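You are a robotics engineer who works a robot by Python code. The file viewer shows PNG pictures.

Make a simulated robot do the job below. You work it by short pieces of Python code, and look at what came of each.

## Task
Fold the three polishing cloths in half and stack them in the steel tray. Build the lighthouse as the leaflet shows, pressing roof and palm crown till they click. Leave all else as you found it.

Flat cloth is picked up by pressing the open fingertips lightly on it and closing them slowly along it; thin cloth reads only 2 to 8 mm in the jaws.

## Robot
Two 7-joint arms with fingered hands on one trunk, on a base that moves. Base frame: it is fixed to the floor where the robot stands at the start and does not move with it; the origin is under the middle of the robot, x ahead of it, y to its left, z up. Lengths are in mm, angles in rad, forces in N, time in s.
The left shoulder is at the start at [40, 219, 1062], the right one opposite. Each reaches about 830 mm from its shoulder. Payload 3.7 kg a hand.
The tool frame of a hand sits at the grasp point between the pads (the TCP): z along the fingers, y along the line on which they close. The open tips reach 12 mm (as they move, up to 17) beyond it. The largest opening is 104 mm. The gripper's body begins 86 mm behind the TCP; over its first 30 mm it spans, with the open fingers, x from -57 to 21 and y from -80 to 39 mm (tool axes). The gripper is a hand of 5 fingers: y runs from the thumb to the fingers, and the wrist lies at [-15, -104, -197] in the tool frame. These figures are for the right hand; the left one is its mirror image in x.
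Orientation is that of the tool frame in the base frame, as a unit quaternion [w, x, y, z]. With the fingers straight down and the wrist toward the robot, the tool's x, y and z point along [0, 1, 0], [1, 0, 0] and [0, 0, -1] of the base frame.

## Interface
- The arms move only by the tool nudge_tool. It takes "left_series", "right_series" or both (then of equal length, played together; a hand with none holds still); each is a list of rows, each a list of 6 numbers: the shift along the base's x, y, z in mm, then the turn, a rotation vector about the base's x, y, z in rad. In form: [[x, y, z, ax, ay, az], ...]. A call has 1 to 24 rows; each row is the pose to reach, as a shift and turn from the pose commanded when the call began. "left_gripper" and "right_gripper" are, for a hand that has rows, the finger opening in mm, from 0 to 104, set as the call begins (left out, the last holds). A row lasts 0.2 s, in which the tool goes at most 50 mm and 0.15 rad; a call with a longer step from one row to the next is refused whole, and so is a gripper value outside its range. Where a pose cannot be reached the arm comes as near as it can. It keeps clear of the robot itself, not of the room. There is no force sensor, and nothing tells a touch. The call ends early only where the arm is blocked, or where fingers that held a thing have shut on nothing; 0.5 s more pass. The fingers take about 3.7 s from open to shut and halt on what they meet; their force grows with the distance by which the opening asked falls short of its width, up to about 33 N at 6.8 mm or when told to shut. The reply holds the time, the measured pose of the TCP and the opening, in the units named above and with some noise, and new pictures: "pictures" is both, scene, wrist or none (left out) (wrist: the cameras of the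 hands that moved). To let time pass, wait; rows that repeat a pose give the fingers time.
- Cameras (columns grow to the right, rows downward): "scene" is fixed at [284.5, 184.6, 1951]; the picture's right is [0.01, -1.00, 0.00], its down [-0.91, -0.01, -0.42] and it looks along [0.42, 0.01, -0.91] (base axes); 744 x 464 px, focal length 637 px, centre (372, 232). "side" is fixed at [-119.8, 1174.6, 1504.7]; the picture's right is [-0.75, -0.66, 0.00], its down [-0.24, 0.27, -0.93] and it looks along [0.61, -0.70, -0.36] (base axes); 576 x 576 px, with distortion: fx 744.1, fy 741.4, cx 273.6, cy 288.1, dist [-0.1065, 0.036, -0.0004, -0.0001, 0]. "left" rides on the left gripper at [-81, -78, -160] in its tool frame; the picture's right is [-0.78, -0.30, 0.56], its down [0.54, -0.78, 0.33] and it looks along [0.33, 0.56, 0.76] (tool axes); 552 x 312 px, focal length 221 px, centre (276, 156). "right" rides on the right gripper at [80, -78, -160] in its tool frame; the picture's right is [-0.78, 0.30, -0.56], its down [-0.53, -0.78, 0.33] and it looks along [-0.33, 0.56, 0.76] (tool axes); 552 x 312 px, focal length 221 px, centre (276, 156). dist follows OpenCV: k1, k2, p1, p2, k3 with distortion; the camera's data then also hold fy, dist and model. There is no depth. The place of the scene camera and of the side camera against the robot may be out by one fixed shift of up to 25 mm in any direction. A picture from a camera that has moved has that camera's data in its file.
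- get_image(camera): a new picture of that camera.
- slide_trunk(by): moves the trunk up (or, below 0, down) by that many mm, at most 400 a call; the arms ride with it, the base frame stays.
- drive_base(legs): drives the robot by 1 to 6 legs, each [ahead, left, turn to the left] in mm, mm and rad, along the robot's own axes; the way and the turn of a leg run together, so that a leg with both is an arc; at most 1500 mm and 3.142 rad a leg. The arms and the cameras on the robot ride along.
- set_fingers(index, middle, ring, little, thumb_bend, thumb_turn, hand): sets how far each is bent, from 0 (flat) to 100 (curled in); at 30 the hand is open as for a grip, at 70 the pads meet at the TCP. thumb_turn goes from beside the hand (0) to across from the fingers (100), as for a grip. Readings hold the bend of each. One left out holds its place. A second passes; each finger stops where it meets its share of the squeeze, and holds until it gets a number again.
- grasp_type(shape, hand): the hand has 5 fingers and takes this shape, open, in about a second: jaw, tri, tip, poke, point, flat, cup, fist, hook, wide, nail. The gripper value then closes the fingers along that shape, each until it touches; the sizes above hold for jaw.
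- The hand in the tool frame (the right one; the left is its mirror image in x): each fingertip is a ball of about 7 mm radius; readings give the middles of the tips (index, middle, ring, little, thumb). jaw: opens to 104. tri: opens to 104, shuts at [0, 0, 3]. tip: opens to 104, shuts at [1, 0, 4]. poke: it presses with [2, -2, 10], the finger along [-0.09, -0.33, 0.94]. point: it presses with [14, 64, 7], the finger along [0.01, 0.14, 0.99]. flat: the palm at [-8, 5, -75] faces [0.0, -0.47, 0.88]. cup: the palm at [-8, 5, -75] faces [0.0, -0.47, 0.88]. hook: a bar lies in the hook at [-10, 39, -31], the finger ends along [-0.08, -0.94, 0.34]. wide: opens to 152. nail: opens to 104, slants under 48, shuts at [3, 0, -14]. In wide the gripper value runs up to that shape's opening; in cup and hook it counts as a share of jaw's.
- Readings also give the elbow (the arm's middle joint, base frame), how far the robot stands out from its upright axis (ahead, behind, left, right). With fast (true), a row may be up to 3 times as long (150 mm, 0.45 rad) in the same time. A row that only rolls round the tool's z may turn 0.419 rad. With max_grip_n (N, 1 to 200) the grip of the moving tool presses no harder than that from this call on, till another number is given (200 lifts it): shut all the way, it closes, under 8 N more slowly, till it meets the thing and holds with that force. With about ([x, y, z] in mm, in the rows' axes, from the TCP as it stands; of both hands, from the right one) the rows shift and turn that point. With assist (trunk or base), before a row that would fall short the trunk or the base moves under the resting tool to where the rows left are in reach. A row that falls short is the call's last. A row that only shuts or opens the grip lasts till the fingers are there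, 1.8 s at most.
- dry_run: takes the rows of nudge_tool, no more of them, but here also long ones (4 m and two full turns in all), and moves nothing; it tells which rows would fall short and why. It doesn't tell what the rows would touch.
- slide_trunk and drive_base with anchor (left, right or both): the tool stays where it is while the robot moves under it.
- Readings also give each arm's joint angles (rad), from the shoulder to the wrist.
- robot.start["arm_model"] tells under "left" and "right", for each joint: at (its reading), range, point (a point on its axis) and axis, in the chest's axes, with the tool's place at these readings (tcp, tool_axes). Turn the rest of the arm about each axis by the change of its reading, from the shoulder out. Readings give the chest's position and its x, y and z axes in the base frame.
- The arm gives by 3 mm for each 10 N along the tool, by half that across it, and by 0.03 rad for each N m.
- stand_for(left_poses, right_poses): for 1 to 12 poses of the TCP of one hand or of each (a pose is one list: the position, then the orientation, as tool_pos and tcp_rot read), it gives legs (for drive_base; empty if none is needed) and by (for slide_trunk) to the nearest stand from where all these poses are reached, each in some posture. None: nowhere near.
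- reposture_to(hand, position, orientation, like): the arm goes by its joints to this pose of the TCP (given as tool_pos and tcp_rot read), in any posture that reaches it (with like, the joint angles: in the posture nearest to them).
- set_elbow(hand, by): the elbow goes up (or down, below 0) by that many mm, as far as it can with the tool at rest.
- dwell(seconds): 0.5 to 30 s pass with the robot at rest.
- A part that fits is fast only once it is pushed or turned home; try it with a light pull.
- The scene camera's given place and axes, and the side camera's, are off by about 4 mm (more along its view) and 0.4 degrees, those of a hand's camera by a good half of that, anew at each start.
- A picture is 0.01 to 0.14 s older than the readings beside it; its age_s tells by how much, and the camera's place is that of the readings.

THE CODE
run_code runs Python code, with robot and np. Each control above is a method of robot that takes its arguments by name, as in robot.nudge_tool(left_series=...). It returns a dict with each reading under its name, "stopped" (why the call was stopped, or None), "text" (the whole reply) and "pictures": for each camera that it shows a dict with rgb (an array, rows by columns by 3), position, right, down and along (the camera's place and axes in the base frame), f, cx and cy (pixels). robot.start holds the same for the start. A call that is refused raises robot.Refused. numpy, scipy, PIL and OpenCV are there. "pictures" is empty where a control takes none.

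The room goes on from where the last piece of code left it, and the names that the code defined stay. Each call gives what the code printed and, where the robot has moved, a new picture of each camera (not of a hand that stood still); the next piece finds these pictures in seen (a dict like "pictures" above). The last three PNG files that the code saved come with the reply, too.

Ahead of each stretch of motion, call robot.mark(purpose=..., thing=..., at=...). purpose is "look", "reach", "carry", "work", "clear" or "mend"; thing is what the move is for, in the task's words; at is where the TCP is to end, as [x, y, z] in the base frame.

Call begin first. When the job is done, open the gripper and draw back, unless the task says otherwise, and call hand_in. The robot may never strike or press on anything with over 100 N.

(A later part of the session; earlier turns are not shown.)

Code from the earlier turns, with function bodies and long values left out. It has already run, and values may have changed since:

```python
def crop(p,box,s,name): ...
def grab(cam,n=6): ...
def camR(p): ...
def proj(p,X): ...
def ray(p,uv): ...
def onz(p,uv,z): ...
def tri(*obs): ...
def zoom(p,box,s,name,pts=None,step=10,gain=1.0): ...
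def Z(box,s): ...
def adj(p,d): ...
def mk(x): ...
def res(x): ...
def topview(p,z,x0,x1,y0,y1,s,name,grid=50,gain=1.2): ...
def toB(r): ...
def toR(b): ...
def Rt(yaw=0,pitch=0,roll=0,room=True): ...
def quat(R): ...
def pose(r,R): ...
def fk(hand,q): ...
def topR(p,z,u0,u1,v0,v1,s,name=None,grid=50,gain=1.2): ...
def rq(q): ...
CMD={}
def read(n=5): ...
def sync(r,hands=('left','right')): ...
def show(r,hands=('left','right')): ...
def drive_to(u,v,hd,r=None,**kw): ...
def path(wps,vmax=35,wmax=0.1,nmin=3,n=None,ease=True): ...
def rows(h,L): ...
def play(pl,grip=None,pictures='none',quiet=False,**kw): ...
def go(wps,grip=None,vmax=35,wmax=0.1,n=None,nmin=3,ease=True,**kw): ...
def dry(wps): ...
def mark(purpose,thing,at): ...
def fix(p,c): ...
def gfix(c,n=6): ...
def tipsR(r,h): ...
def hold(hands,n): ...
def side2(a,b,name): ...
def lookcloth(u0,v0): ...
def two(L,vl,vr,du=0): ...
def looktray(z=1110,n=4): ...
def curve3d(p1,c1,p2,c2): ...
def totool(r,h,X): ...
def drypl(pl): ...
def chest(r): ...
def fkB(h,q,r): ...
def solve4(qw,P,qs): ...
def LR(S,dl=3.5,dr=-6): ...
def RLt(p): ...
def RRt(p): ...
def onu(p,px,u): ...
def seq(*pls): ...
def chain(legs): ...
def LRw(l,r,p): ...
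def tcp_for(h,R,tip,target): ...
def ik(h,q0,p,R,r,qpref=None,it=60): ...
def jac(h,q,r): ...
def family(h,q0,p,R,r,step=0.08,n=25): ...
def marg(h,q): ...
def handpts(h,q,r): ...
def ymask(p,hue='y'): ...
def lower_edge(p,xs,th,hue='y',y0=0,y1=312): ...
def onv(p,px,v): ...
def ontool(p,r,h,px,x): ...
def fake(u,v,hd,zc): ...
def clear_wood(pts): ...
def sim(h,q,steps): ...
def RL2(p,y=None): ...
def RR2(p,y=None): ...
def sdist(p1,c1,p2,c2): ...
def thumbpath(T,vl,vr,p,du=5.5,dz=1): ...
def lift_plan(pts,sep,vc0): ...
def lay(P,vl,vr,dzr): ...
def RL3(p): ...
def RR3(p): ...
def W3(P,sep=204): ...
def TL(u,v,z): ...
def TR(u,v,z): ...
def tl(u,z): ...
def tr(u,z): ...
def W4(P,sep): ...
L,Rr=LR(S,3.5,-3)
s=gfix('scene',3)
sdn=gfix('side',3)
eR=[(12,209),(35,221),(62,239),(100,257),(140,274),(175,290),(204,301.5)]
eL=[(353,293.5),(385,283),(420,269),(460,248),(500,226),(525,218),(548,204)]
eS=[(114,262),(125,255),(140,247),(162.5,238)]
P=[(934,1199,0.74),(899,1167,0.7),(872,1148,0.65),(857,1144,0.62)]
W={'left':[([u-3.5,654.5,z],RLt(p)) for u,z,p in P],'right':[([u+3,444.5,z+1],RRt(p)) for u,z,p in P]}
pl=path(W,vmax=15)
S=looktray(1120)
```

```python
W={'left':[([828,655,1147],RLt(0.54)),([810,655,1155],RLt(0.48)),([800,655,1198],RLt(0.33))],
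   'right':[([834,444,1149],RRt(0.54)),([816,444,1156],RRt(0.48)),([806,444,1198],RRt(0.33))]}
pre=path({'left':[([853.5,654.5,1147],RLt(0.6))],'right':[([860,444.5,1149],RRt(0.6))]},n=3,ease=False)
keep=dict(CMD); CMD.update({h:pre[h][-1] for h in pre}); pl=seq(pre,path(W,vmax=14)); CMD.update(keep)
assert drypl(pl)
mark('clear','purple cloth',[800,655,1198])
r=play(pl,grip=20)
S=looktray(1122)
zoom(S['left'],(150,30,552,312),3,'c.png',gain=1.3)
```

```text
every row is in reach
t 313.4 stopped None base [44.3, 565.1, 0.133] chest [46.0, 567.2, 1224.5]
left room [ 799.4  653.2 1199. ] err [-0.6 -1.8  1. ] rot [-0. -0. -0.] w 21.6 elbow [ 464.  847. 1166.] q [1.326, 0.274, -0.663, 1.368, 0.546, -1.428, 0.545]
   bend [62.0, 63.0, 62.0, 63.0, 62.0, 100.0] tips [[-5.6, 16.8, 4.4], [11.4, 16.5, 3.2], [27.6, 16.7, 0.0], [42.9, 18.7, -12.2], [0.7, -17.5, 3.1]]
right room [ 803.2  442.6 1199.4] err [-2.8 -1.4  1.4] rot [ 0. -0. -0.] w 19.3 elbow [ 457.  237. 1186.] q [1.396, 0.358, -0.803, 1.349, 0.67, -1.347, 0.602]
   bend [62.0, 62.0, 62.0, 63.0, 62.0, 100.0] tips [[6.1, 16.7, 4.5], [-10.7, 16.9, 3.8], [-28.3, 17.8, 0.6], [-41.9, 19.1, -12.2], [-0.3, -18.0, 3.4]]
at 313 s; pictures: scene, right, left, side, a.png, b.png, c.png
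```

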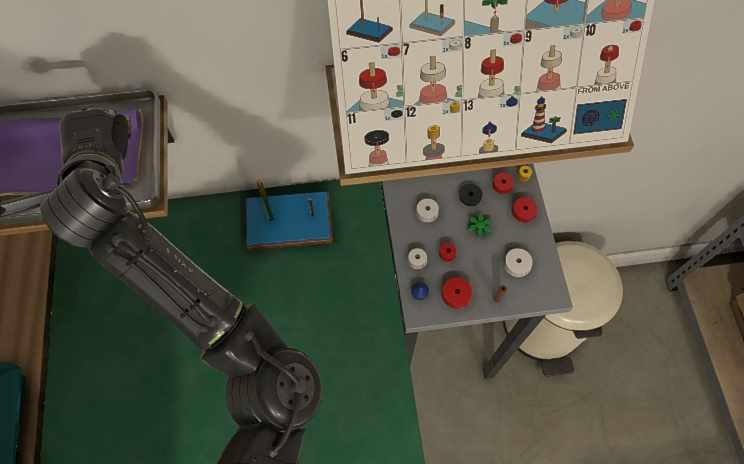

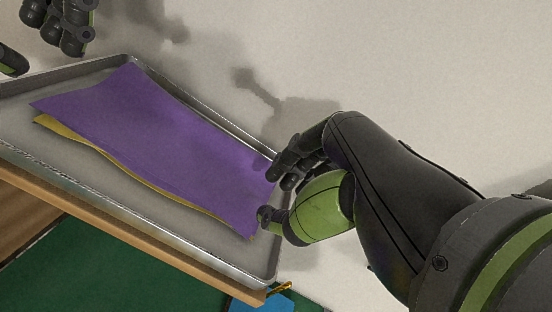

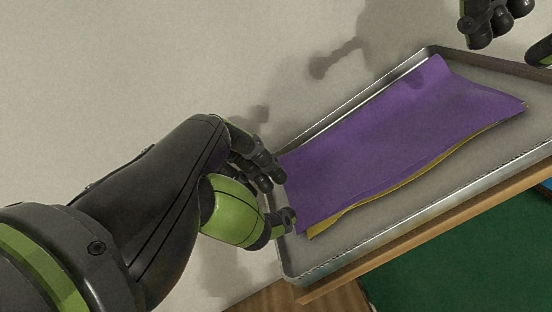

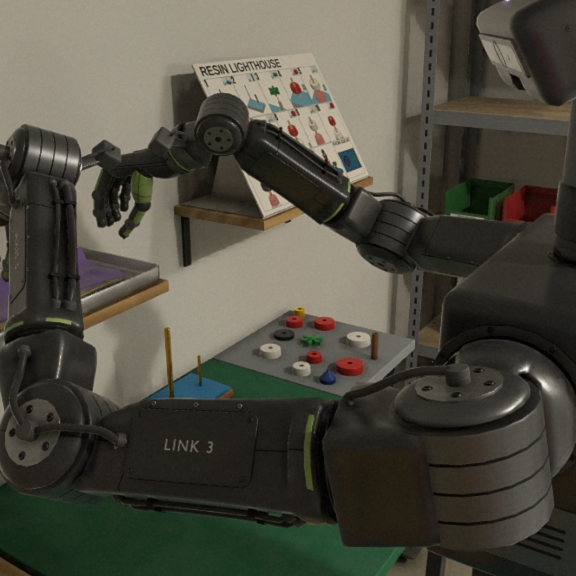

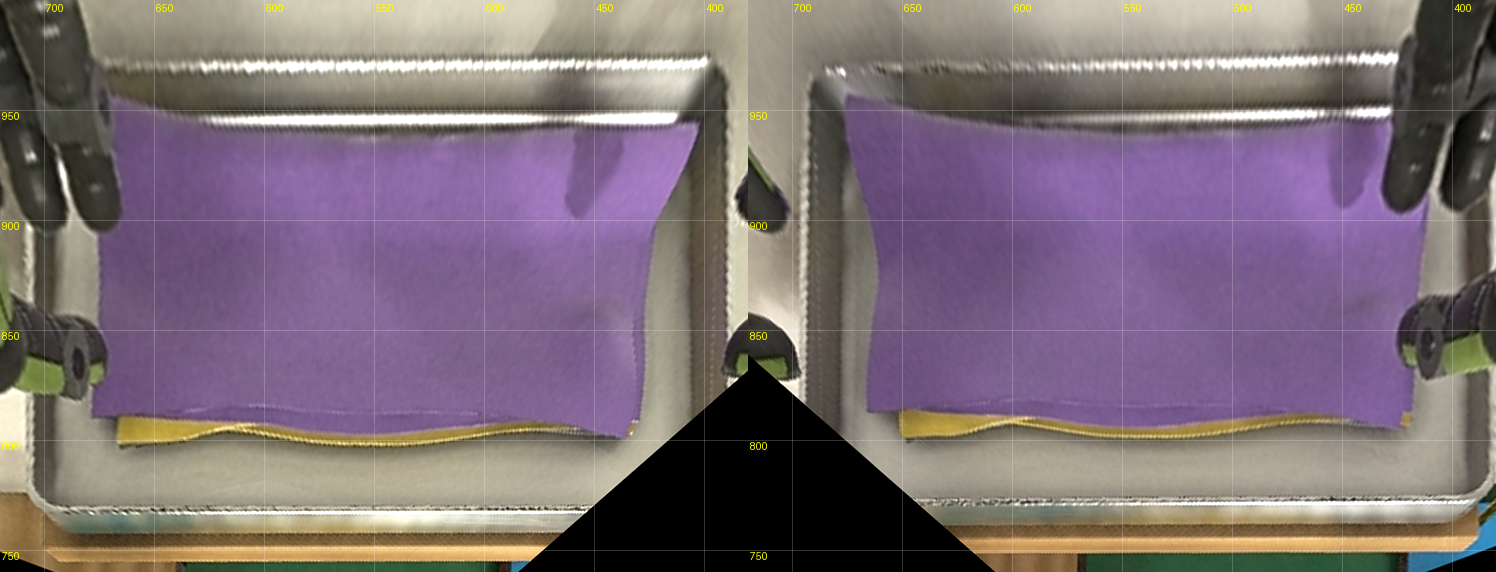

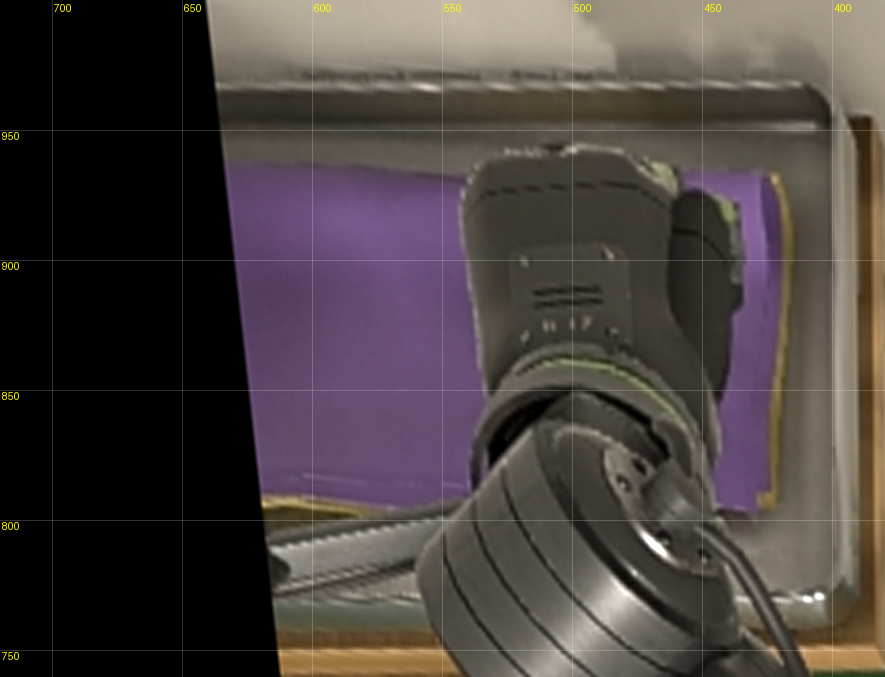

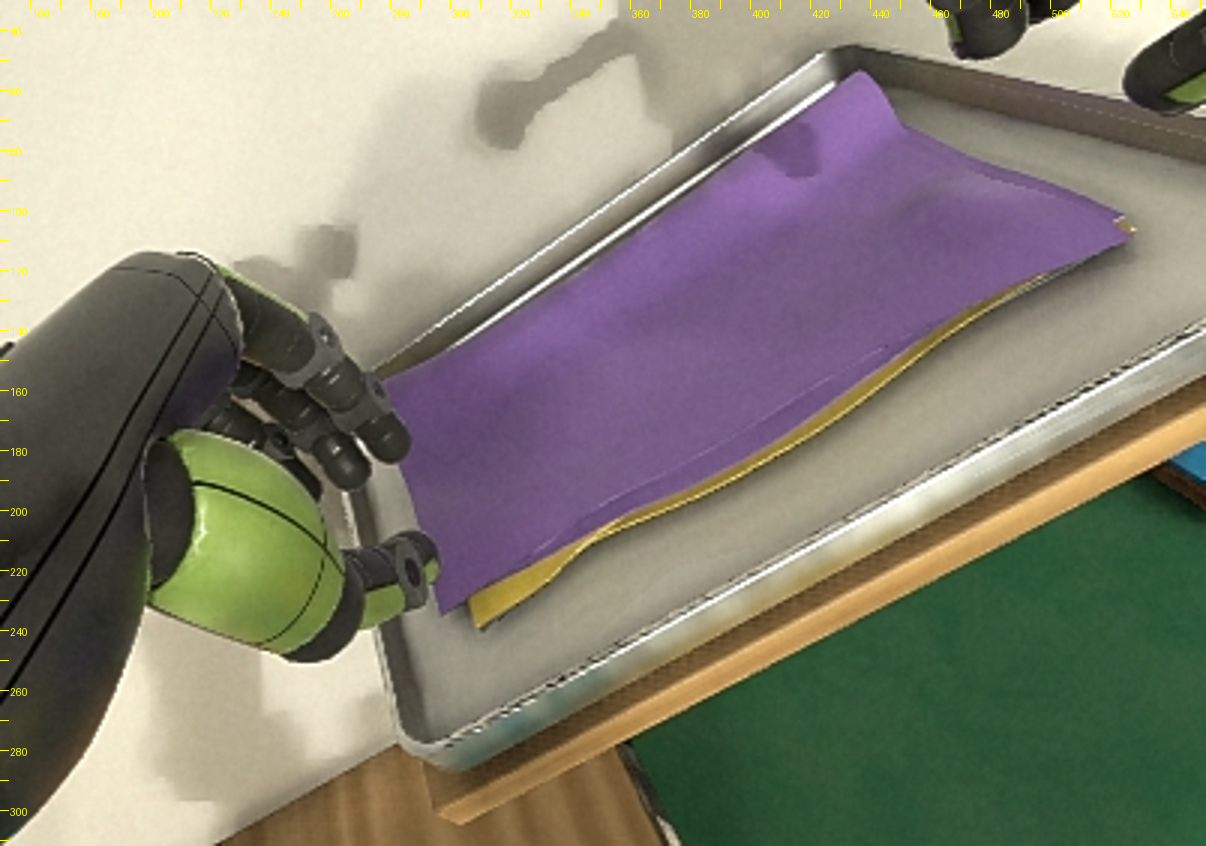

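```python
L,Rr=LR(S,3.5,-1); s=gfix('scene',4); sdn=gfix('side',4)
zoom(s,(90,90,170,200),8,'a.png',gain=1.6); zoom(sdn,(60,225,170,305),9,'b.png',gain=1.8)
zoom(S['right'],(0,40,200,180),5.5,'c.png',gain=1.5)
X,e=tri((L,(437.5,53.5)),(s,(135.5,110))); print(toR(X),e)
X,e=tri((L,(524,109)),(Rr,(251,239))); print(toR(X),e)
```

```text
[ 917.96  421.83 1142.3 ] [0.7, 0.7]
[ 831.32  407.92 1085.1 ] [0.4, 0.4]
at 313 s; pictures: a.png, b.png, c.png
```

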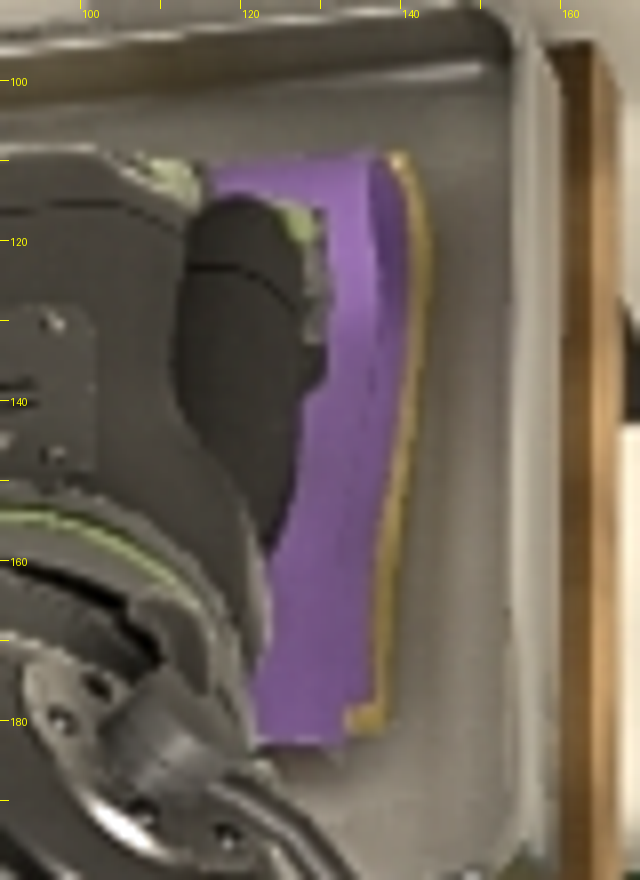

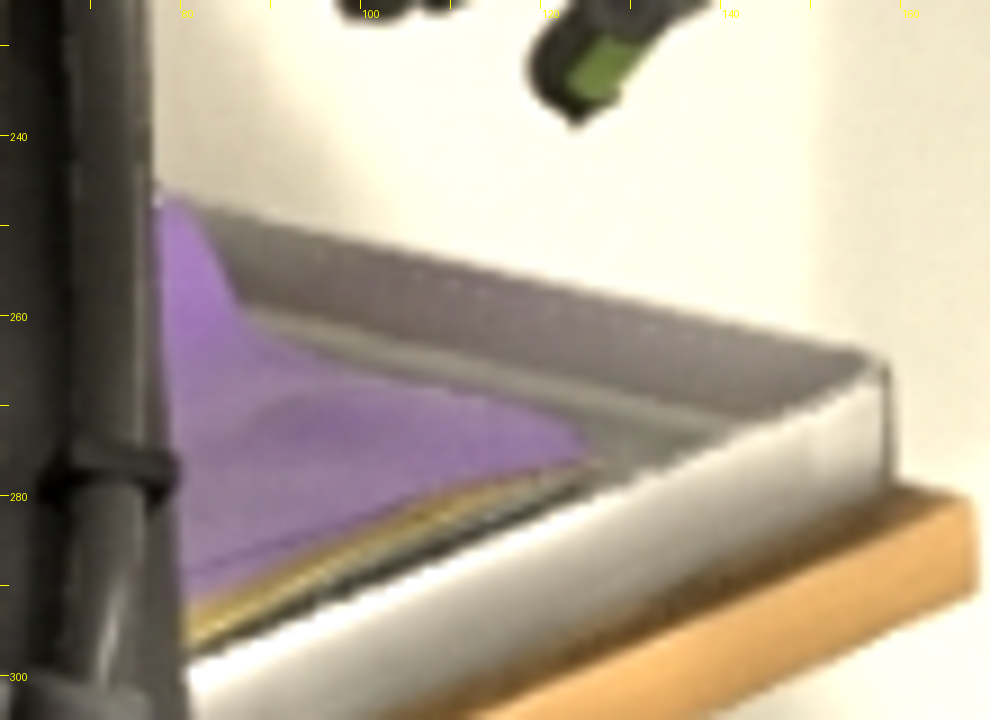

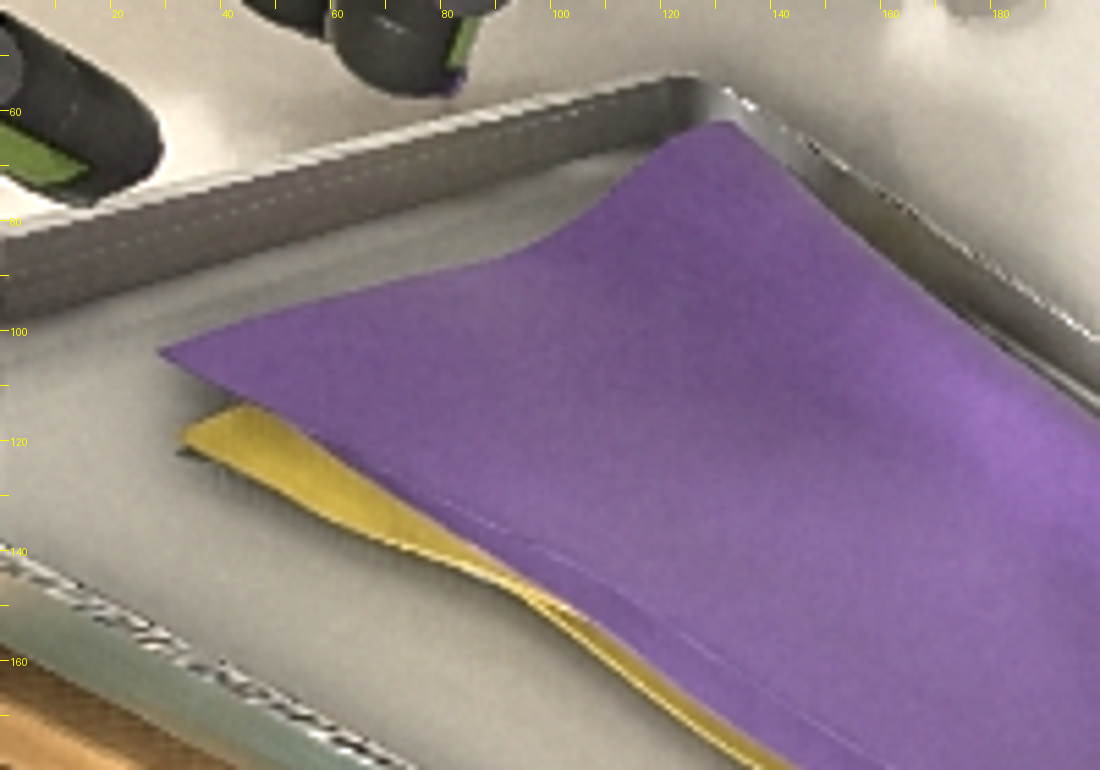

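```python
s=gfix('scene',12); sdn=gfix('side',12)
topR(s,793.5,620,970,-300,50,3.2,'a.png',gain=1.4)
zoom(s,(330,0,660,180),4.4,'b.png',gain=1.2)
zoom(sdn,(240,295,400,395),8,'c.png',gain=1.5)
# finger joints seen from the side camera during the last edge pinch
T0=toB([342.4,314.6,769.6]); R0=RR3(1.3)
for nm,px in (('tip',(418.5,514)),('DIP',(427.7,513.3)),('PIP',(444.3,511.7)),('MCP',(478,517)),('thumb tip',(428,551)),('thumb IP',(442,558))):
    o,d=ray(sdn,px); o=R0.inv().apply(o-T0); d=R0.inv().apply(d); x=6 if nm=='tip' else (0 if nm=='thumb tip' else (9 if nm=='thumb IP' else 16))
    print(nm,(o+(x-o[0])/d[0]*d).round(0))
```

```text
tip [ 6. 32. 12.]
DIP [16. 39. -6.]
PIP [ 16.  43. -32.]
MCP [ 16.  36. -79.]
thumb tip [  0. -33.  10.]
thumb IP [  9. -38. -13.]
at 313 s; pictures: a.png, b.png, c.png
```

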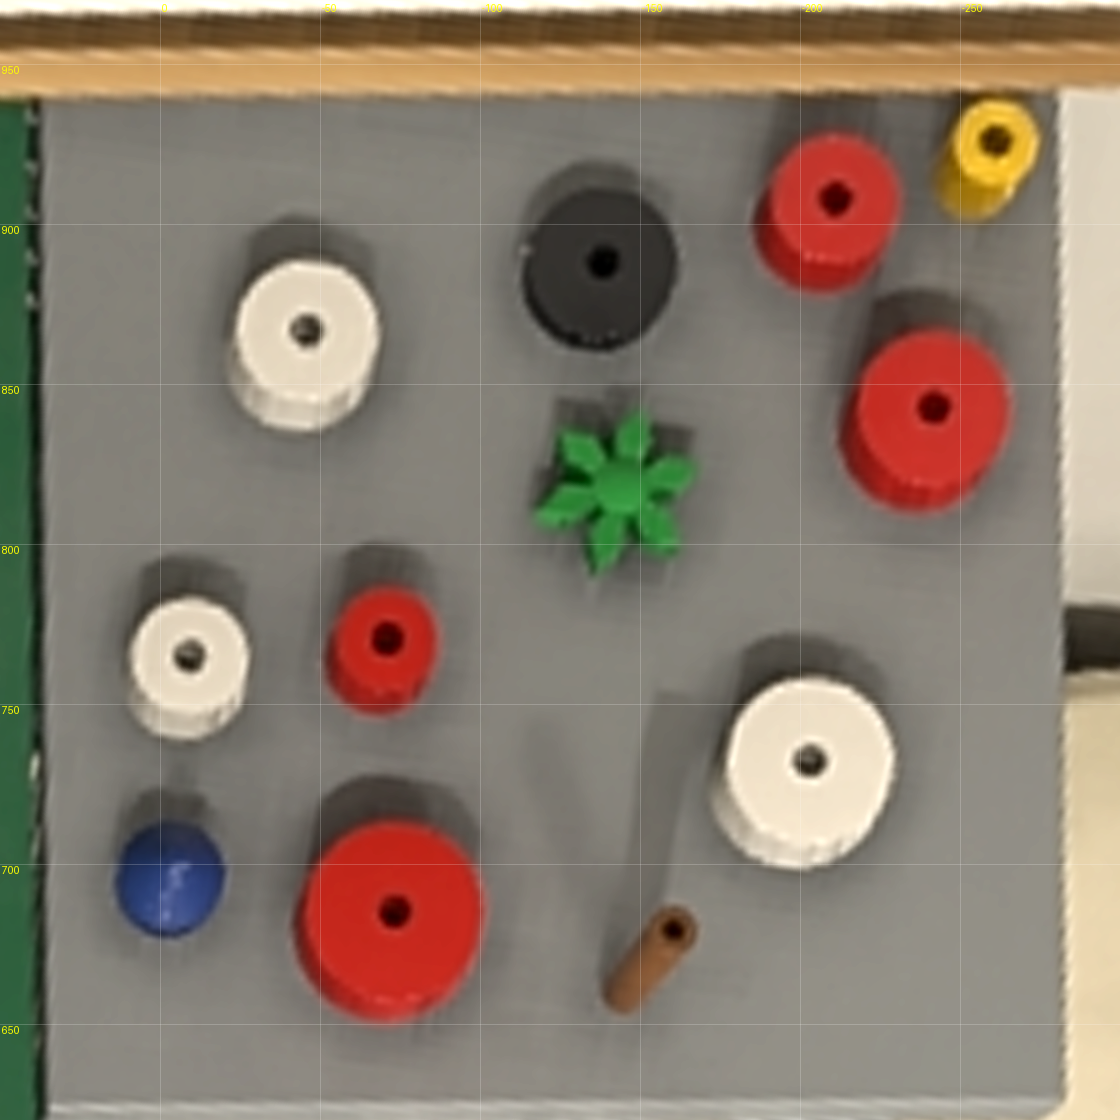

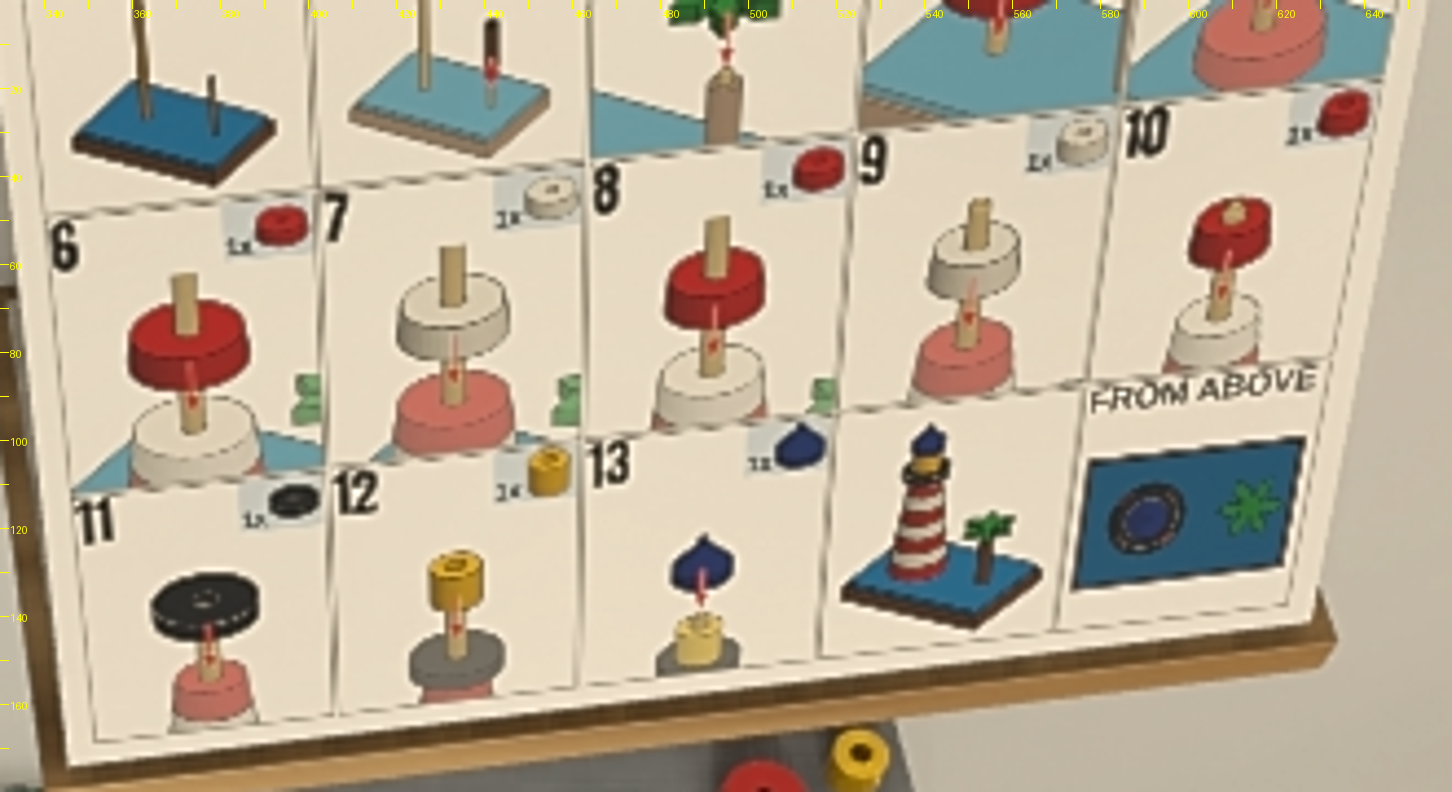

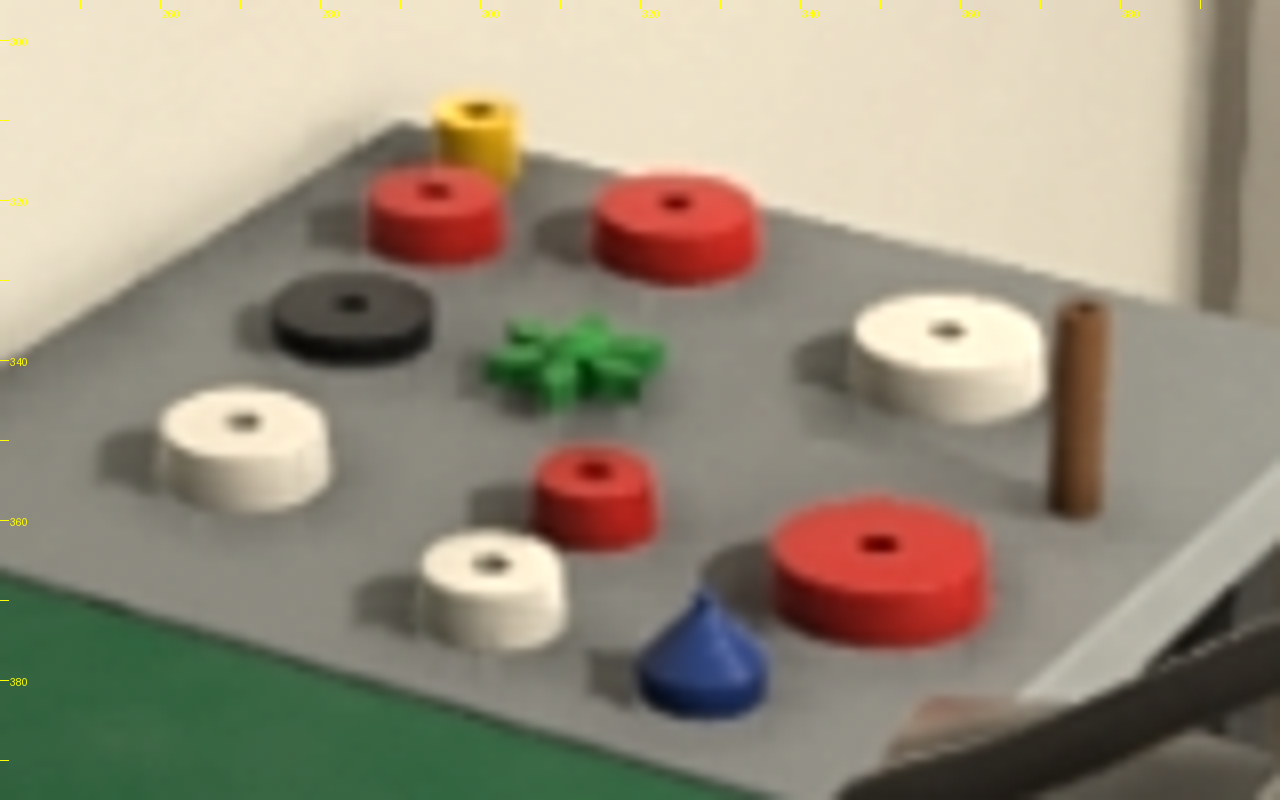

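```python
PARTS={'trunk':(665.7,-148.9,837,14),'crown':(819,-143,790,52),'R1':(685.3,-73,793.8,57),'W2':(732.3,-202.8,793.5,53),'R3':(842.7,-241.6,793.8,49),'W4':(867.1,-45.9,793.5,45),'R5':(908.3,-211.1,793.5,41),'W6':(765,-9,793.7,37),'R7':(770.1,-70.9,793.8,33),'gallery':(891.6,-139.6,787.5,47),'lantern':(922.6,-258.5,800.2,27),'roof':(698,-3,809,34)}
ps=[pose([666,-149,826],Rt(-0.5)),pose([922.6,-258.5,792],Rt(-0.7,0.2)),pose([908,-211,790],Rt(-0.7,0.1)),pose([843,-242,790],Rt(-0.6)),pose([878,267,975],Rt(-0.1)),pose([878,267,890],Rt(-0.1)),pose([877,185,925],Rt(-0.3)),pose([877,185,850],Rt(-0.3)),pose([698,-3,790],Rt(-0.4))]
print(robot.stand_for(right_poses=ps)['text'])
print(robot.stand_for(right_poses=ps,left_poses=[pose([745,335,880],Rt(0,1.0,0))])['text'])
for st in [(330,362,0),(330,362,0.1),(345,355,0.1)]:
    rr=fake(*st,1060); q=np.array([1.0,0.7,-0.6,1.8,0.85,-1.7,0.65])
    for nm,P,R in [('trunk',[666,-149,826],Rt(-0.5)),('lantern',[922.6,-258.5,792],Rt(-0.7,0.2)),('R5',[908,-211,790],Rt(-0.7,0.1)),('peg',[877,185,925],Rt(-0.3)),('rod',[878,267,975],Rt(-0.1)),('roof',[698,-3,790],Rt(-0.4))]:
        q=ik('right',q,toB(P),R,rr); hp,pts=handpts('right',q,rr)
        print(st,nm,q,'m',marg('right',q).min().round(2),'err',np.linalg.norm(fkB('right',q,rr)[0]-toB(P)).round(1),'elbow',pts[3].round(0),'wrist',pts[5].round(0),'cam',hp[4].round(0))
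Wt={'left':[([690,625,1190],Rt(-0.08,0.42,-0.05)),([600,570,1110],Rt(-0.04,0.7,-0.02)),([538,525,1045],Rt(0,1.0,0))],
    'right':[([690,385,1190],Rt(0.05,0.28,0.05)),([570,220,1130],Rt(-0.2,0.14,0.02)),([459,41,1075],Rt(-0.5,0,0))]}
o=dry(Wt)
```

```text
legs: [[150.0, -225.0, 0.0], [0.0, 0.0, 0.524]]
by: -200.0
legs: [[150.0, -225.0, 0.0], [0.0, 0.0, 0.524]]
by: -200.0
(330, 362, 0) trunk [ 0.4   2.05 -0.91  2.15  0.95 -0.6   1.3 ] m 0.36 err 0.0 elbow [ 326. -146. 1188.] wrist [ 567. -112. 1023.] cam [636. -41. 986.]
(330, 362, 0) lantern [ 0.8   0.93 -0.46  1.03  0.51 -0.97  0.63] m 1.0 err 0.0 elbow [ 521. -107.  938.] wrist [ 805. -179.  965.] cam [ 891. -128.  933.]
(330, 362, 0) R5 [ 0.77  0.94 -0.46  1.19  0.54 -1.16  0.7 ] m 0.85 err 0.0 elbow [ 515. -109.  933.] wrist [ 804. -143.  976.] cam [888. -90. 941.]
(330, 362, 0) peg [ 1.1   0.46 -0.7   1.79  0.53 -1.96  0.95] m 0.04 err 0.0 elbow [634.  14. 943.] wrist [ 773.  202. 1122.] cam [ 826.  284. 1085.]
(330, 362, 0) rod [ 1.25  0.28 -0.74  1.68  0.59 -1.98  0.87] m 0.02 err 0.0 elbow [666.  69. 979.] wrist [ 773.  263. 1172.] cam [ 808.  354. 1135.]
(330, 362, 0) roof [-0.21  1.37 -0.    2.37  0.67 -1.34  1.25] m 0.14 err 0.0 elbow [ 374. -168.  993.] wrist [596.  24. 987.] cam [657. 101. 950.]
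(330, 362, 0.1) trunk [ 0.53  2.18 -1.15  2.19  0.89 -0.51  1.37] m 0.33 err 0.0 elbow [ 339. -130. 1207.] wrist [ 567. -112. 1023.] cam [636. -41. 986.]
(330, 362, 0.1) lantern [ 0.68  1.17 -0.55  1.13  0.66 -0.92  0.78] m 1.09 err 0.0 elbow [ 515. -129.  966.] wrist [ 805. -179.  964.] cam [ 891. -128.  933.]
(330, 362, 0.1) R5 [ 0.66  1.18 -0.55  1.28  0.7  -1.08  0.85] m 0.93 err 0.0 elbow [ 511. -132.  968.] wrist [ 804. -143.  976.] cam [888. -90. 941.]
(330, 362, 0.1) peg [ 1.11  0.64 -0.73  1.88  0.64 -1.96  1.06] m 0.04 err 0.0 elbow [648.  -6. 957.] wrist [ 773.  202. 1122.] cam [ 826.  284. 1085.]
(330, 362, 0.1) rod [ 1.27  0.44 -0.77  1.78  0.69 -2.    0.97] m 0.01 err 0.0 elbow [684.  52. 988.] wrist [ 773.  263. 1172.] cam [ 808.  354. 1135.]
(330, 362, 0.1) roof [ 0.09  1.88 -0.61  2.43  0.61 -0.97  1.75] m 0.08 err 0.0 elbow [ 428. -156. 1147.] wrist [596.  24. 987.] cam [657. 101. 950.]
(345, 355, 0.1) trunk [ 0.57  2.21 -1.2   2.24  0.84 -0.5   1.41] m 0.27 err 0.0 elbow [ 343. -133. 1211.] wrist [ 567. -112. 1023.] cam [636. -41. 986.]
(345, 355, 0.1) lantern [ 0.63  1.25 -0.6   1.24  0.69 -0.91  0.89] m 1.1 err 0.0 elbow [ 513. -147.  980.] wrist [ 805. -179.  964.] cam [ 891. -128.  933.]
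(345, 355, 0.1) R5 [ 0.62  1.26 -0.61  1.38  0.73 -1.07  0.94] m 0.94 err 0.0 elbow [ 510. -149.  983.] wrist [ 804. -143.  976.] cam [888. -90. 941.]
(345, 355, 0.1) peg [ 1.11  0.65 -0.75  1.94  0.66 -1.99  1.11] m 0.01 err 0.0 elbow [662. -16. 959.] wrist [ 773.  202. 1122.] cam [ 826.  284. 1085.]
(345, 355, 0.1) rod [ 1.28  0.45 -0.79  1.83  0.71 -2.03  1.03] m -0.02 err 0.0 elbow [699.  45. 989.] wrist [ 773.  263. 1172.] cam [ 808.  354. 1135.]
(345, 355, 0.1) roof [ 0.13  1.89 -0.67  2.48  0.56 -0.99  1.79] m 0.03 err 0.0 elbow [ 439. -163. 1151.] wrist [596.  24. 987.] cam [657. 101. 950.]
every row is in reach
left fingertips at the last pose, as now bent (base frame): [[474.0, 588.0, 1058.0], [471.0, 605.0, 1058.0], [466.0, 622.0, 1060.0], [455.0, 635.0, 1068.0], [453.0, 592.0, 1029.0]]
right fingertips at the last pose, as now bent (base frame): [[465.0, 102.0, 1072.0], [459.0, 86.0, 1072.0], [454.0, 69.0, 1076.0], [450.0, 56.0, 1088.0], [430.0, 108.0, 1073.0]]
at 313 s; pictures: scene, side
```

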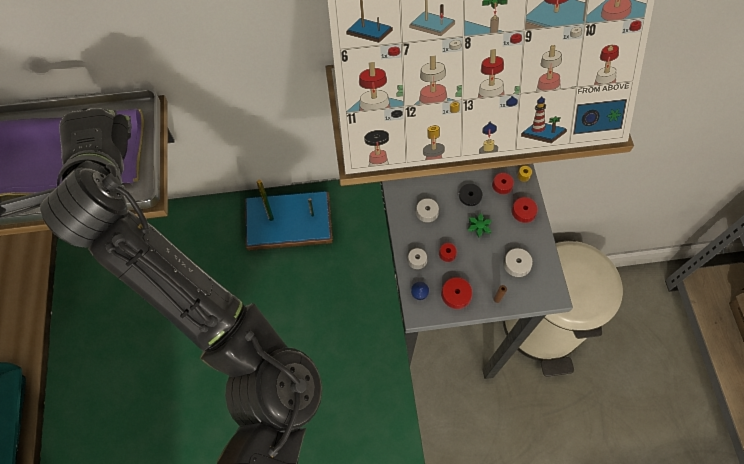

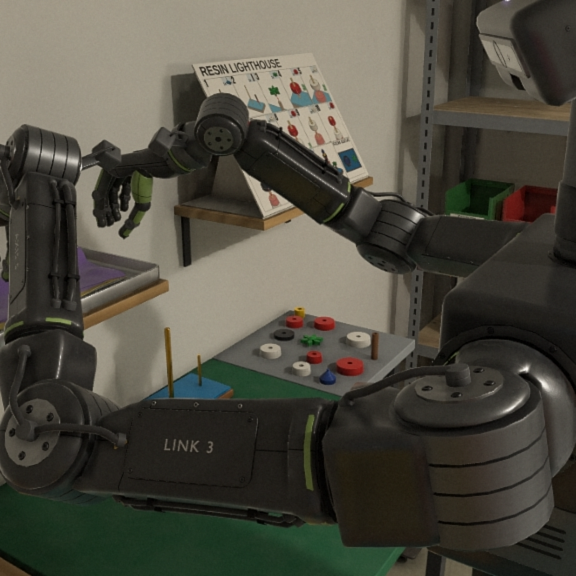

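```python
from scipy.optimize import least_squares
def ikq3(h,q0,P,R,rr,q3=-1.0):
    def f(q):
        p_,R_,_=fkB(h,q,rr); return np.r_[(p_-toB(P))/100,(R*R_.inv()).as_rotvec()*3,0.05*(q[2]-q3)]
    o=least_squares(f,q0); return o.x,np.linalg.norm(fkB(h,o.x,rr)[0]-toB(P))
TG=[('trunk',[666,-149,900],Rt(-0.5)),('roof',[698,-3,850],Rt(-0.4)),('lantern',[922.6,-258.5,792],Rt(-0.7,0.2)),('R5',[908,-211,790],Rt(-0.7,0.1)),('peg',[877,185,925],Rt(-0.3)),('rod',[878,267,975],Rt(-0.1))]
for st,zc in [((330,362,0),1130),((290,362,0),1130),((290,355,0),1100),((300,355,0),1160),((260,350,0),1110),((290,350,0.1),1140)]:
    rr=fake(*st,zc); out=[]
    for nm,P,R in TG:
        q,e=ikq3('right',np.array([0.9,0.8,-1,1.6,0.5,-1.2,1.0]),P,R,rr); pts=toR(fkB('right',q,rr)[2])
        out.append('%s q4 %.2f q6 %.2f e%.0f elb %s'%(nm,q[3],q[5],e,pts[3].round(0).astype(int).tolist()))
    print(st,zc); print('   '+'\n   '.join(out))
```

```text
(330, 362, 0) 1130
   trunk q4 2.15 q6 -0.68 e0 elb [312, -152, 1236]
   roof q4 2.36 q6 -1.19 e0 elb [391, -174, 1117]
   lantern q4 0.90 q6 -0.71 e0 elb [525, -113, 1027]
   R5 q4 1.08 q6 -0.88 e0 elb [516, -120, 1029]
   peg q4 1.81 q6 -1.72 e0 elb [615, -26, 1024]
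   rod q4 1.74 q6 -1.77 e0 elb [652, 27, 1046]
(290, 362, 0) 1130
   trunk q4 2.05 q6 -0.86 e0 elb [293, -169, 1185]
   roof q4 2.23 q6 -1.24 e0 elb [379, -169, 1090]
   lantern q4 0.54 q6 -0.63 e0 elb [539, -72, 1027]
   R5 q4 0.81 q6 -0.84 e0 elb [520, -88, 1025]
   peg q4 1.62 q6 -1.65 e0 elb [589, -7, 1029]
   rod q4 1.56 q6 -1.68 e0 elb [619, 42, 1053]
(290, 355, 0) 1100
   trunk q4 2.08 q6 -0.97 e0 elb [286, -176, 1151]
   roof q4 2.27 q6 -1.32 e0 elb [382, -176, 1066]
   lantern q4 0.70 q6 -0.73 e0 elb [527, -94, 1007]
   R5 q4 0.91 q6 -0.92 e0 elb [514, -104, 1005]
   peg q4 1.62 q6 -1.70 e0 elb [598, -9, 1016]
   rod q4 1.53 q6 -1.72 e0 elb [626, 43, 1044]
(300, 355, 0) 1160
   trunk q4 2.08 q6 -0.78 e0 elb [309, -175, 1222]
   roof q4 2.24 q6 -1.21 e0 elb [388, -174, 1109]
   lantern q4 0.58 q6 -0.59 e0 elb [539, -80, 1043]
   R5 q4 0.84 q6 -0.80 e0 elb [522, -95, 1042]
   peg q4 1.66 q6 -1.63 e0 elb [591, -13, 1039]
   rod q4 1.60 q6 -1.67 e0 elb [623, 36, 1060]
(260, 350, 0) 1110
   trunk q4 2.01 q6 -1.04 e0 elb [286, -187, 1134]
   roof q4 2.16 q6 -1.34 e0 elb [378, -172, 1055]
   lantern q4 0.13 q6 -0.55 e0 elb [561, -30, 1035]
   R5 q4 0.65 q6 -0.85 e0 elb [521, -75, 1015]
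   peg q4 1.47 q6 -1.63 e0 elb [577, 6, 1025]
   rod q4 1.38 q6 -1.64 e0 elb [601, 56, 1053]
(290, 350, 0.1) 1140
   trunk q4 2.13 q6 -0.63 e0 elb [328, -158, 1262]
   roof q4 2.30 q6 -1.17 e0 elb [401, -178, 1131]
   lantern q4 0.77 q6 -0.66 e0 elb [530, -105, 1037]
   R5 q4 0.98 q6 -0.84 e0 elb [519, -114, 1040]
   peg q4 1.72 q6 -1.66 e0 elb [605, -24, 1038]
   rod q4 1.65 q6 -1.71 e0 elb [637, 28, 1058]
at 313 s; pictures: none, as the robot has not moved
```

```python
mark('clear','purple cloth',[563,529,980])
r=robot.grasp_type(shape='tri',hand='right'); show(r,['right'])
Wt={'left':[([690,625,1190],Rt(-0.08,0.42,-0.05)),([625,575,1090],Rt(-0.04,0.7,-0.02)),([563,529,980],Rt(0,1.0,0))],
    'right':[([690,385,1190],Rt(0.05,0.28,0.05)),([590,220,1110],Rt(-0.2,0.14,0.02)),([484,45,1003],Rt(-0.5,0,0))]}
pl=path(Wt,vmax=46,wmax=0.11); print(len(pl['left']))
assert drypl(pl)
r=play(pl,grip={'left':None,'right':36})
assert not r['stopped']
mark('reach','palm trunk',[666,-149,903])
r=robot.slide_trunk(by=-100); show(r); sync(r)
for h in ('left','right'):
    hp,pts=handpts(h,np.array(r[h+'_joint angles']),r); print(h,'wrist',pts[5].round(0),'cam',hp[4].round(0),'clear',clear_wood(pts))
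```

```text
t 314.3 stopped None base [44.3, 565.1, 0.133] chest [45.9, 567.1, 1224.5]
right room [ 803.1  442.6 1199.5] err [-2.9 -1.4  1.5] rot [ 0. -0. -0.] w 95.1 elbow [ 457.  237. 1186.] q [1.395, 0.36, -0.803, 1.351, 0.668, -1.347, 0.602]
   bend [31.0, 31.0, 92.0, 93.0, 34.0, 98.0] tips [[8.9, 58.3, 2.6], [-9.0, 57.9, 3.8], [-25.2, -6.8, -50.7], [-35.8, -9.2, -56.0], [0.4, -59.6, 1.8]]
17
every row is in reach
t 319.5 stopped None base [44.3, 565.1, 0.133] chest [42.8, 564.3, 1225.1]
left room [562.2 527.4 980.5] err [-0.8 -1.6  0.5] rot [-0.  0. -0.] w 21.6 elbow [352. 838. 980.] q [0.66, 0.265, -1.555, 1.983, -0.984, -1.642, 1.443]
   bend [62.0, 63.0, 62.0, 63.0, 62.0, 100.0] tips [[-5.6, 16.8, 4.4], [11.4, 16.5, 3.2], [27.6, 16.7, 0.0], [42.9, 18.7, -12.2], [0.7, -17.5, 3.1]]
right room [ 481.9   44.2 1003.5] err [-2.1 -0.8  0.5] rot [ 0. -0.  0.] w 34.9 elbow [ 117.   35. 1321.] q [0.52, 1.946, -0.864, 2.1, 1.068, -0.749, 1.14]
   bend [56.0, 57.0, 95.0, 96.0, 56.0, 100.0] tips [[8.0, 23.4, 4.2], [-8.6, 25.2, 3.9], [-24.7, -6.9, -55.2], [-36.3, -8.4, -61.6], [-0.2, -25.5, 3.7]]
t 321.3 stopped None base [44.3, 565.1, 0.133] chest [41.7, 564.5, 1124.7]
left room [562.4 528.3 881.4] err [ -0.6  -0.7 -98.6] rot [-0.  0. -0.] w 21.6 elbow [353. 837. 881.] q [0.667, 0.265, -1.559, 1.984, -0.979, -1.648, 1.445]
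   bend [62.0, 63.0, 62.0, 63.0, 62.0, 100.0] tips [[-5.6, 16.8, 4.4], [11.4, 16.5, 3.2], [27.6, 16.7, 0.0], [42.9, 18.7, -12.2], [0.7, -17.5, 3.1]]
right room [481.2  44.1 905.1] err [ -2.8  -0.9 -97.9] rot [ 0. -0.  0.] w 34.9 elbow [ 116.   35. 1219.] q [0.536, 1.943, -0.867, 2.1, 1.073, -0.759, 1.131]
   bend [56.0, 57.0, 95.0, 96.0, 56.0, 100.0] tips [[8.0, 23.4, 4.2], [-8.6, 25.2, 3.9], [-24.7, -6.9, -55.2], [-36.3, -8.4, -61.6], [-0.2, -25.5, 3.7]]
left wrist [338. 543. 902.] cam [383. 448. 904.] clear 99.68639988815812
right wrist [ 380.   80. 1104.] cam [ 449.  151. 1067.] clear 695.3047752951727
at 321 s; pictures: scene, right, left, side
```

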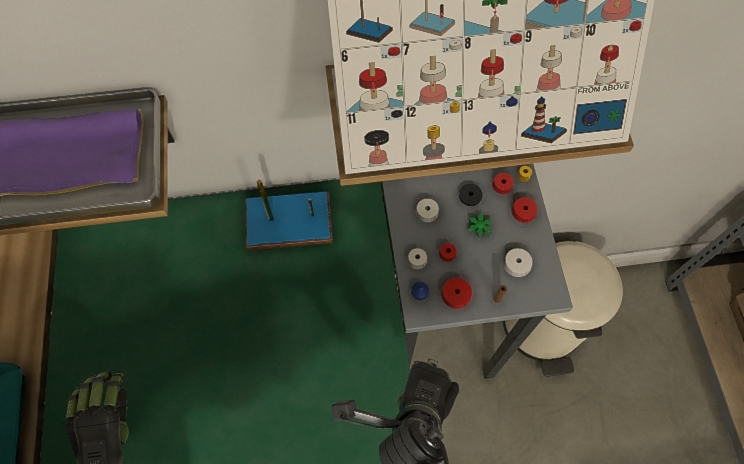

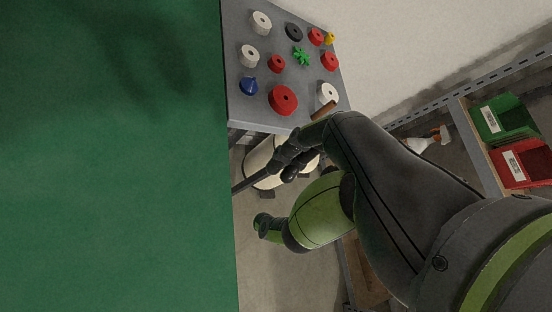

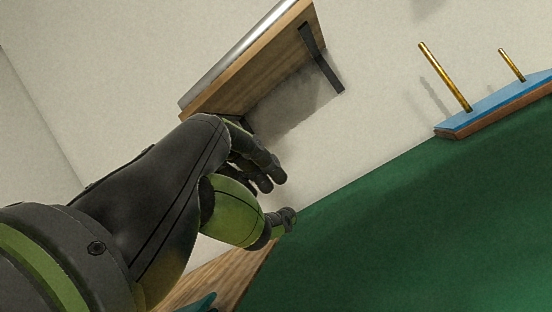

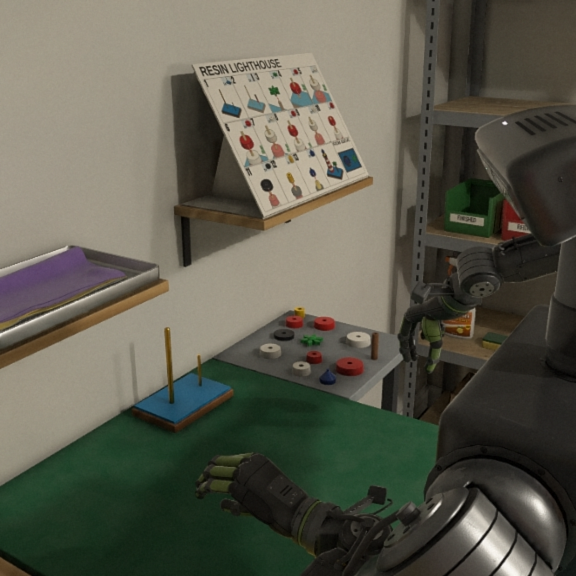

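```python
r=robot.set_elbow(hand='left',by=55); show(r,['left'])
x,y,th=r['robot x, y, heading']
l1=drive_to(135,362,0,r)
l2=[170.0,-3.0,0.0]
print(l1,l2)
r=robot.drive_base(legs=[l1,l2]); show(r); sync(r); print(toR(list(r['robot x, y, heading'][:2])+[0]))
```

```text
t 322.5 stopped None base [44.3, 565.1, 0.133] chest [42.1, 564.2, 1125.6]
left room [562.5 528.2 880.9] err [ 0.1 -0.  -0.5] rot [0. 0. 0.] w 21.6 elbow [409. 829. 937.] q [0.937, 0.234, -1.824, 1.983, -0.778, -1.868, 1.632]
   bend [62.0, 63.0, 62.0, 63.0, 62.0, 100.0] tips [[-5.6, 16.8, 4.4], [11.4, 16.5, 3.2], [27.6, 16.7, 0.0], [42.9, 18.7, -12.2], [0.7, -17.5, 3.1]]
[13.863696796697512, -191.59977646621613, 0.0050000000000000044] [170.0, -3.0, 0.0]
t 325.8 stopped None base [250.9, 399.2, 0.132] chest [253.5, 396.0, 1125.6]
left room [748.5 333.  880.4] err [ 186.1 -195.3   -1. ] rot [ 0. -0.  0.] w 21.6 elbow [594. 632. 936.] q [0.935, 0.232, -1.824, 1.979, -0.782, -1.866, 1.63]
   bend [62.0, 63.0, 62.0, 63.0, 62.0, 100.0] tips [[-5.6, 16.8, 4.4], [11.4, 16.5, 3.2], [27.6, 16.7, 0.0], [42.9, 18.7, -12.2], [0.7, -17.5, 3.1]]
right room [ 668.4 -150.8  903.5] err [ 187.2 -194.9   -1.6] rot [0. 0. 0.] w 34.9 elbow [ 303. -160. 1219.] q [0.534, 1.939, -0.873, 2.098, 1.068, -0.757, 1.134]
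   bend [56.0, 57.0, 95.0, 96.0, 56.0, 100.0] tips [[8.0, 23.4, 4.2], [-8.6, 25.2, 3.9], [-24.7, -6.9, -55.2], [-36.3, -8.4, -61.6], [-0.2, -25.5, 3.7]]
[303.43 360.89   0.  ]
at 326 s; pictures: scene, right, left, side
```

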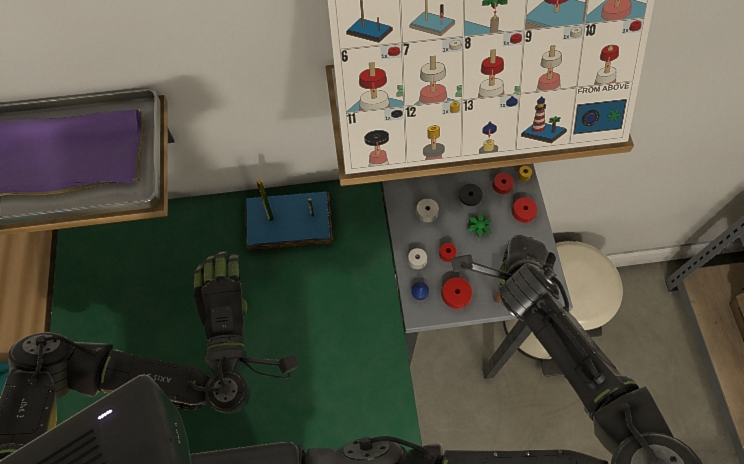

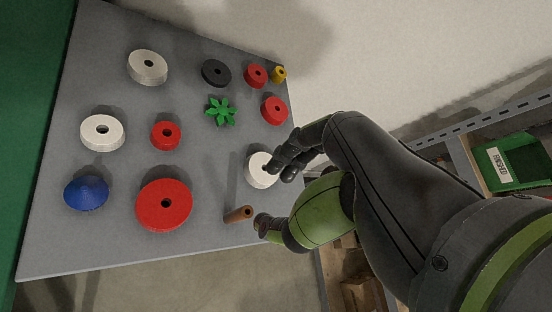

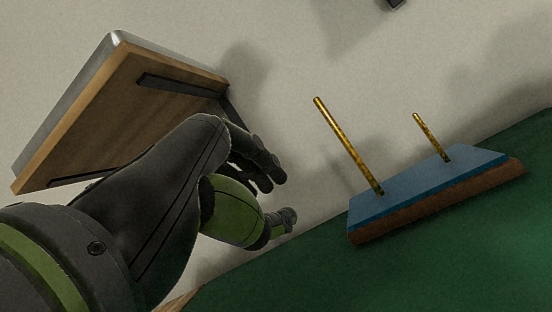

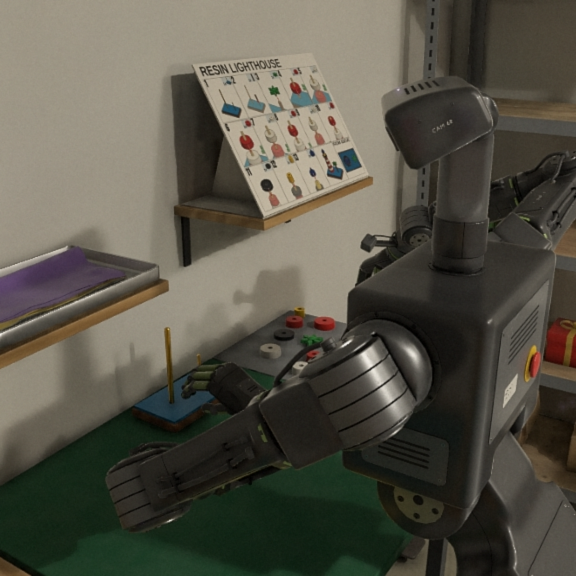

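```python
V0=grab('right',10); L0=grab('left',10)
zoom(V0,(50,35,310,245),5,'a.png',gain=1.4)
zoom(L0,(295,80,480,215),7,'b.png',gain=1.7)
zoom(V0,(55,165,125,220),16,'c.png',gain=1.6)
for k,(u,v,z,d) in PARTS.items(): print(k,np.ravel(proj(V0,toB([u,v,z]))).round(1))
print(np.ravel(proj(L0,toB([878.6,267.3,953.5]))),np.ravel(proj(L0,toB([877,185.4,868]))))
```

```text
trunk [238.4 210.4]
crown [215.5 108.7]
R1 [155.7 200.4]
W2 [257.1 167.3]
R3 [271.5 108.1]
W4 [141.6  58.5]
R5 [253.   72.1]
W6 [ 91.4 124.1]
R7 [158.6 129.5]
gallery [211.9  69.1]
lantern [276.5  71.4]
roof [ 68.4 183.7]
[316.24  96.81] [414.08 112.42]
at 326 s; pictures: a.png, b.png, c.png
```

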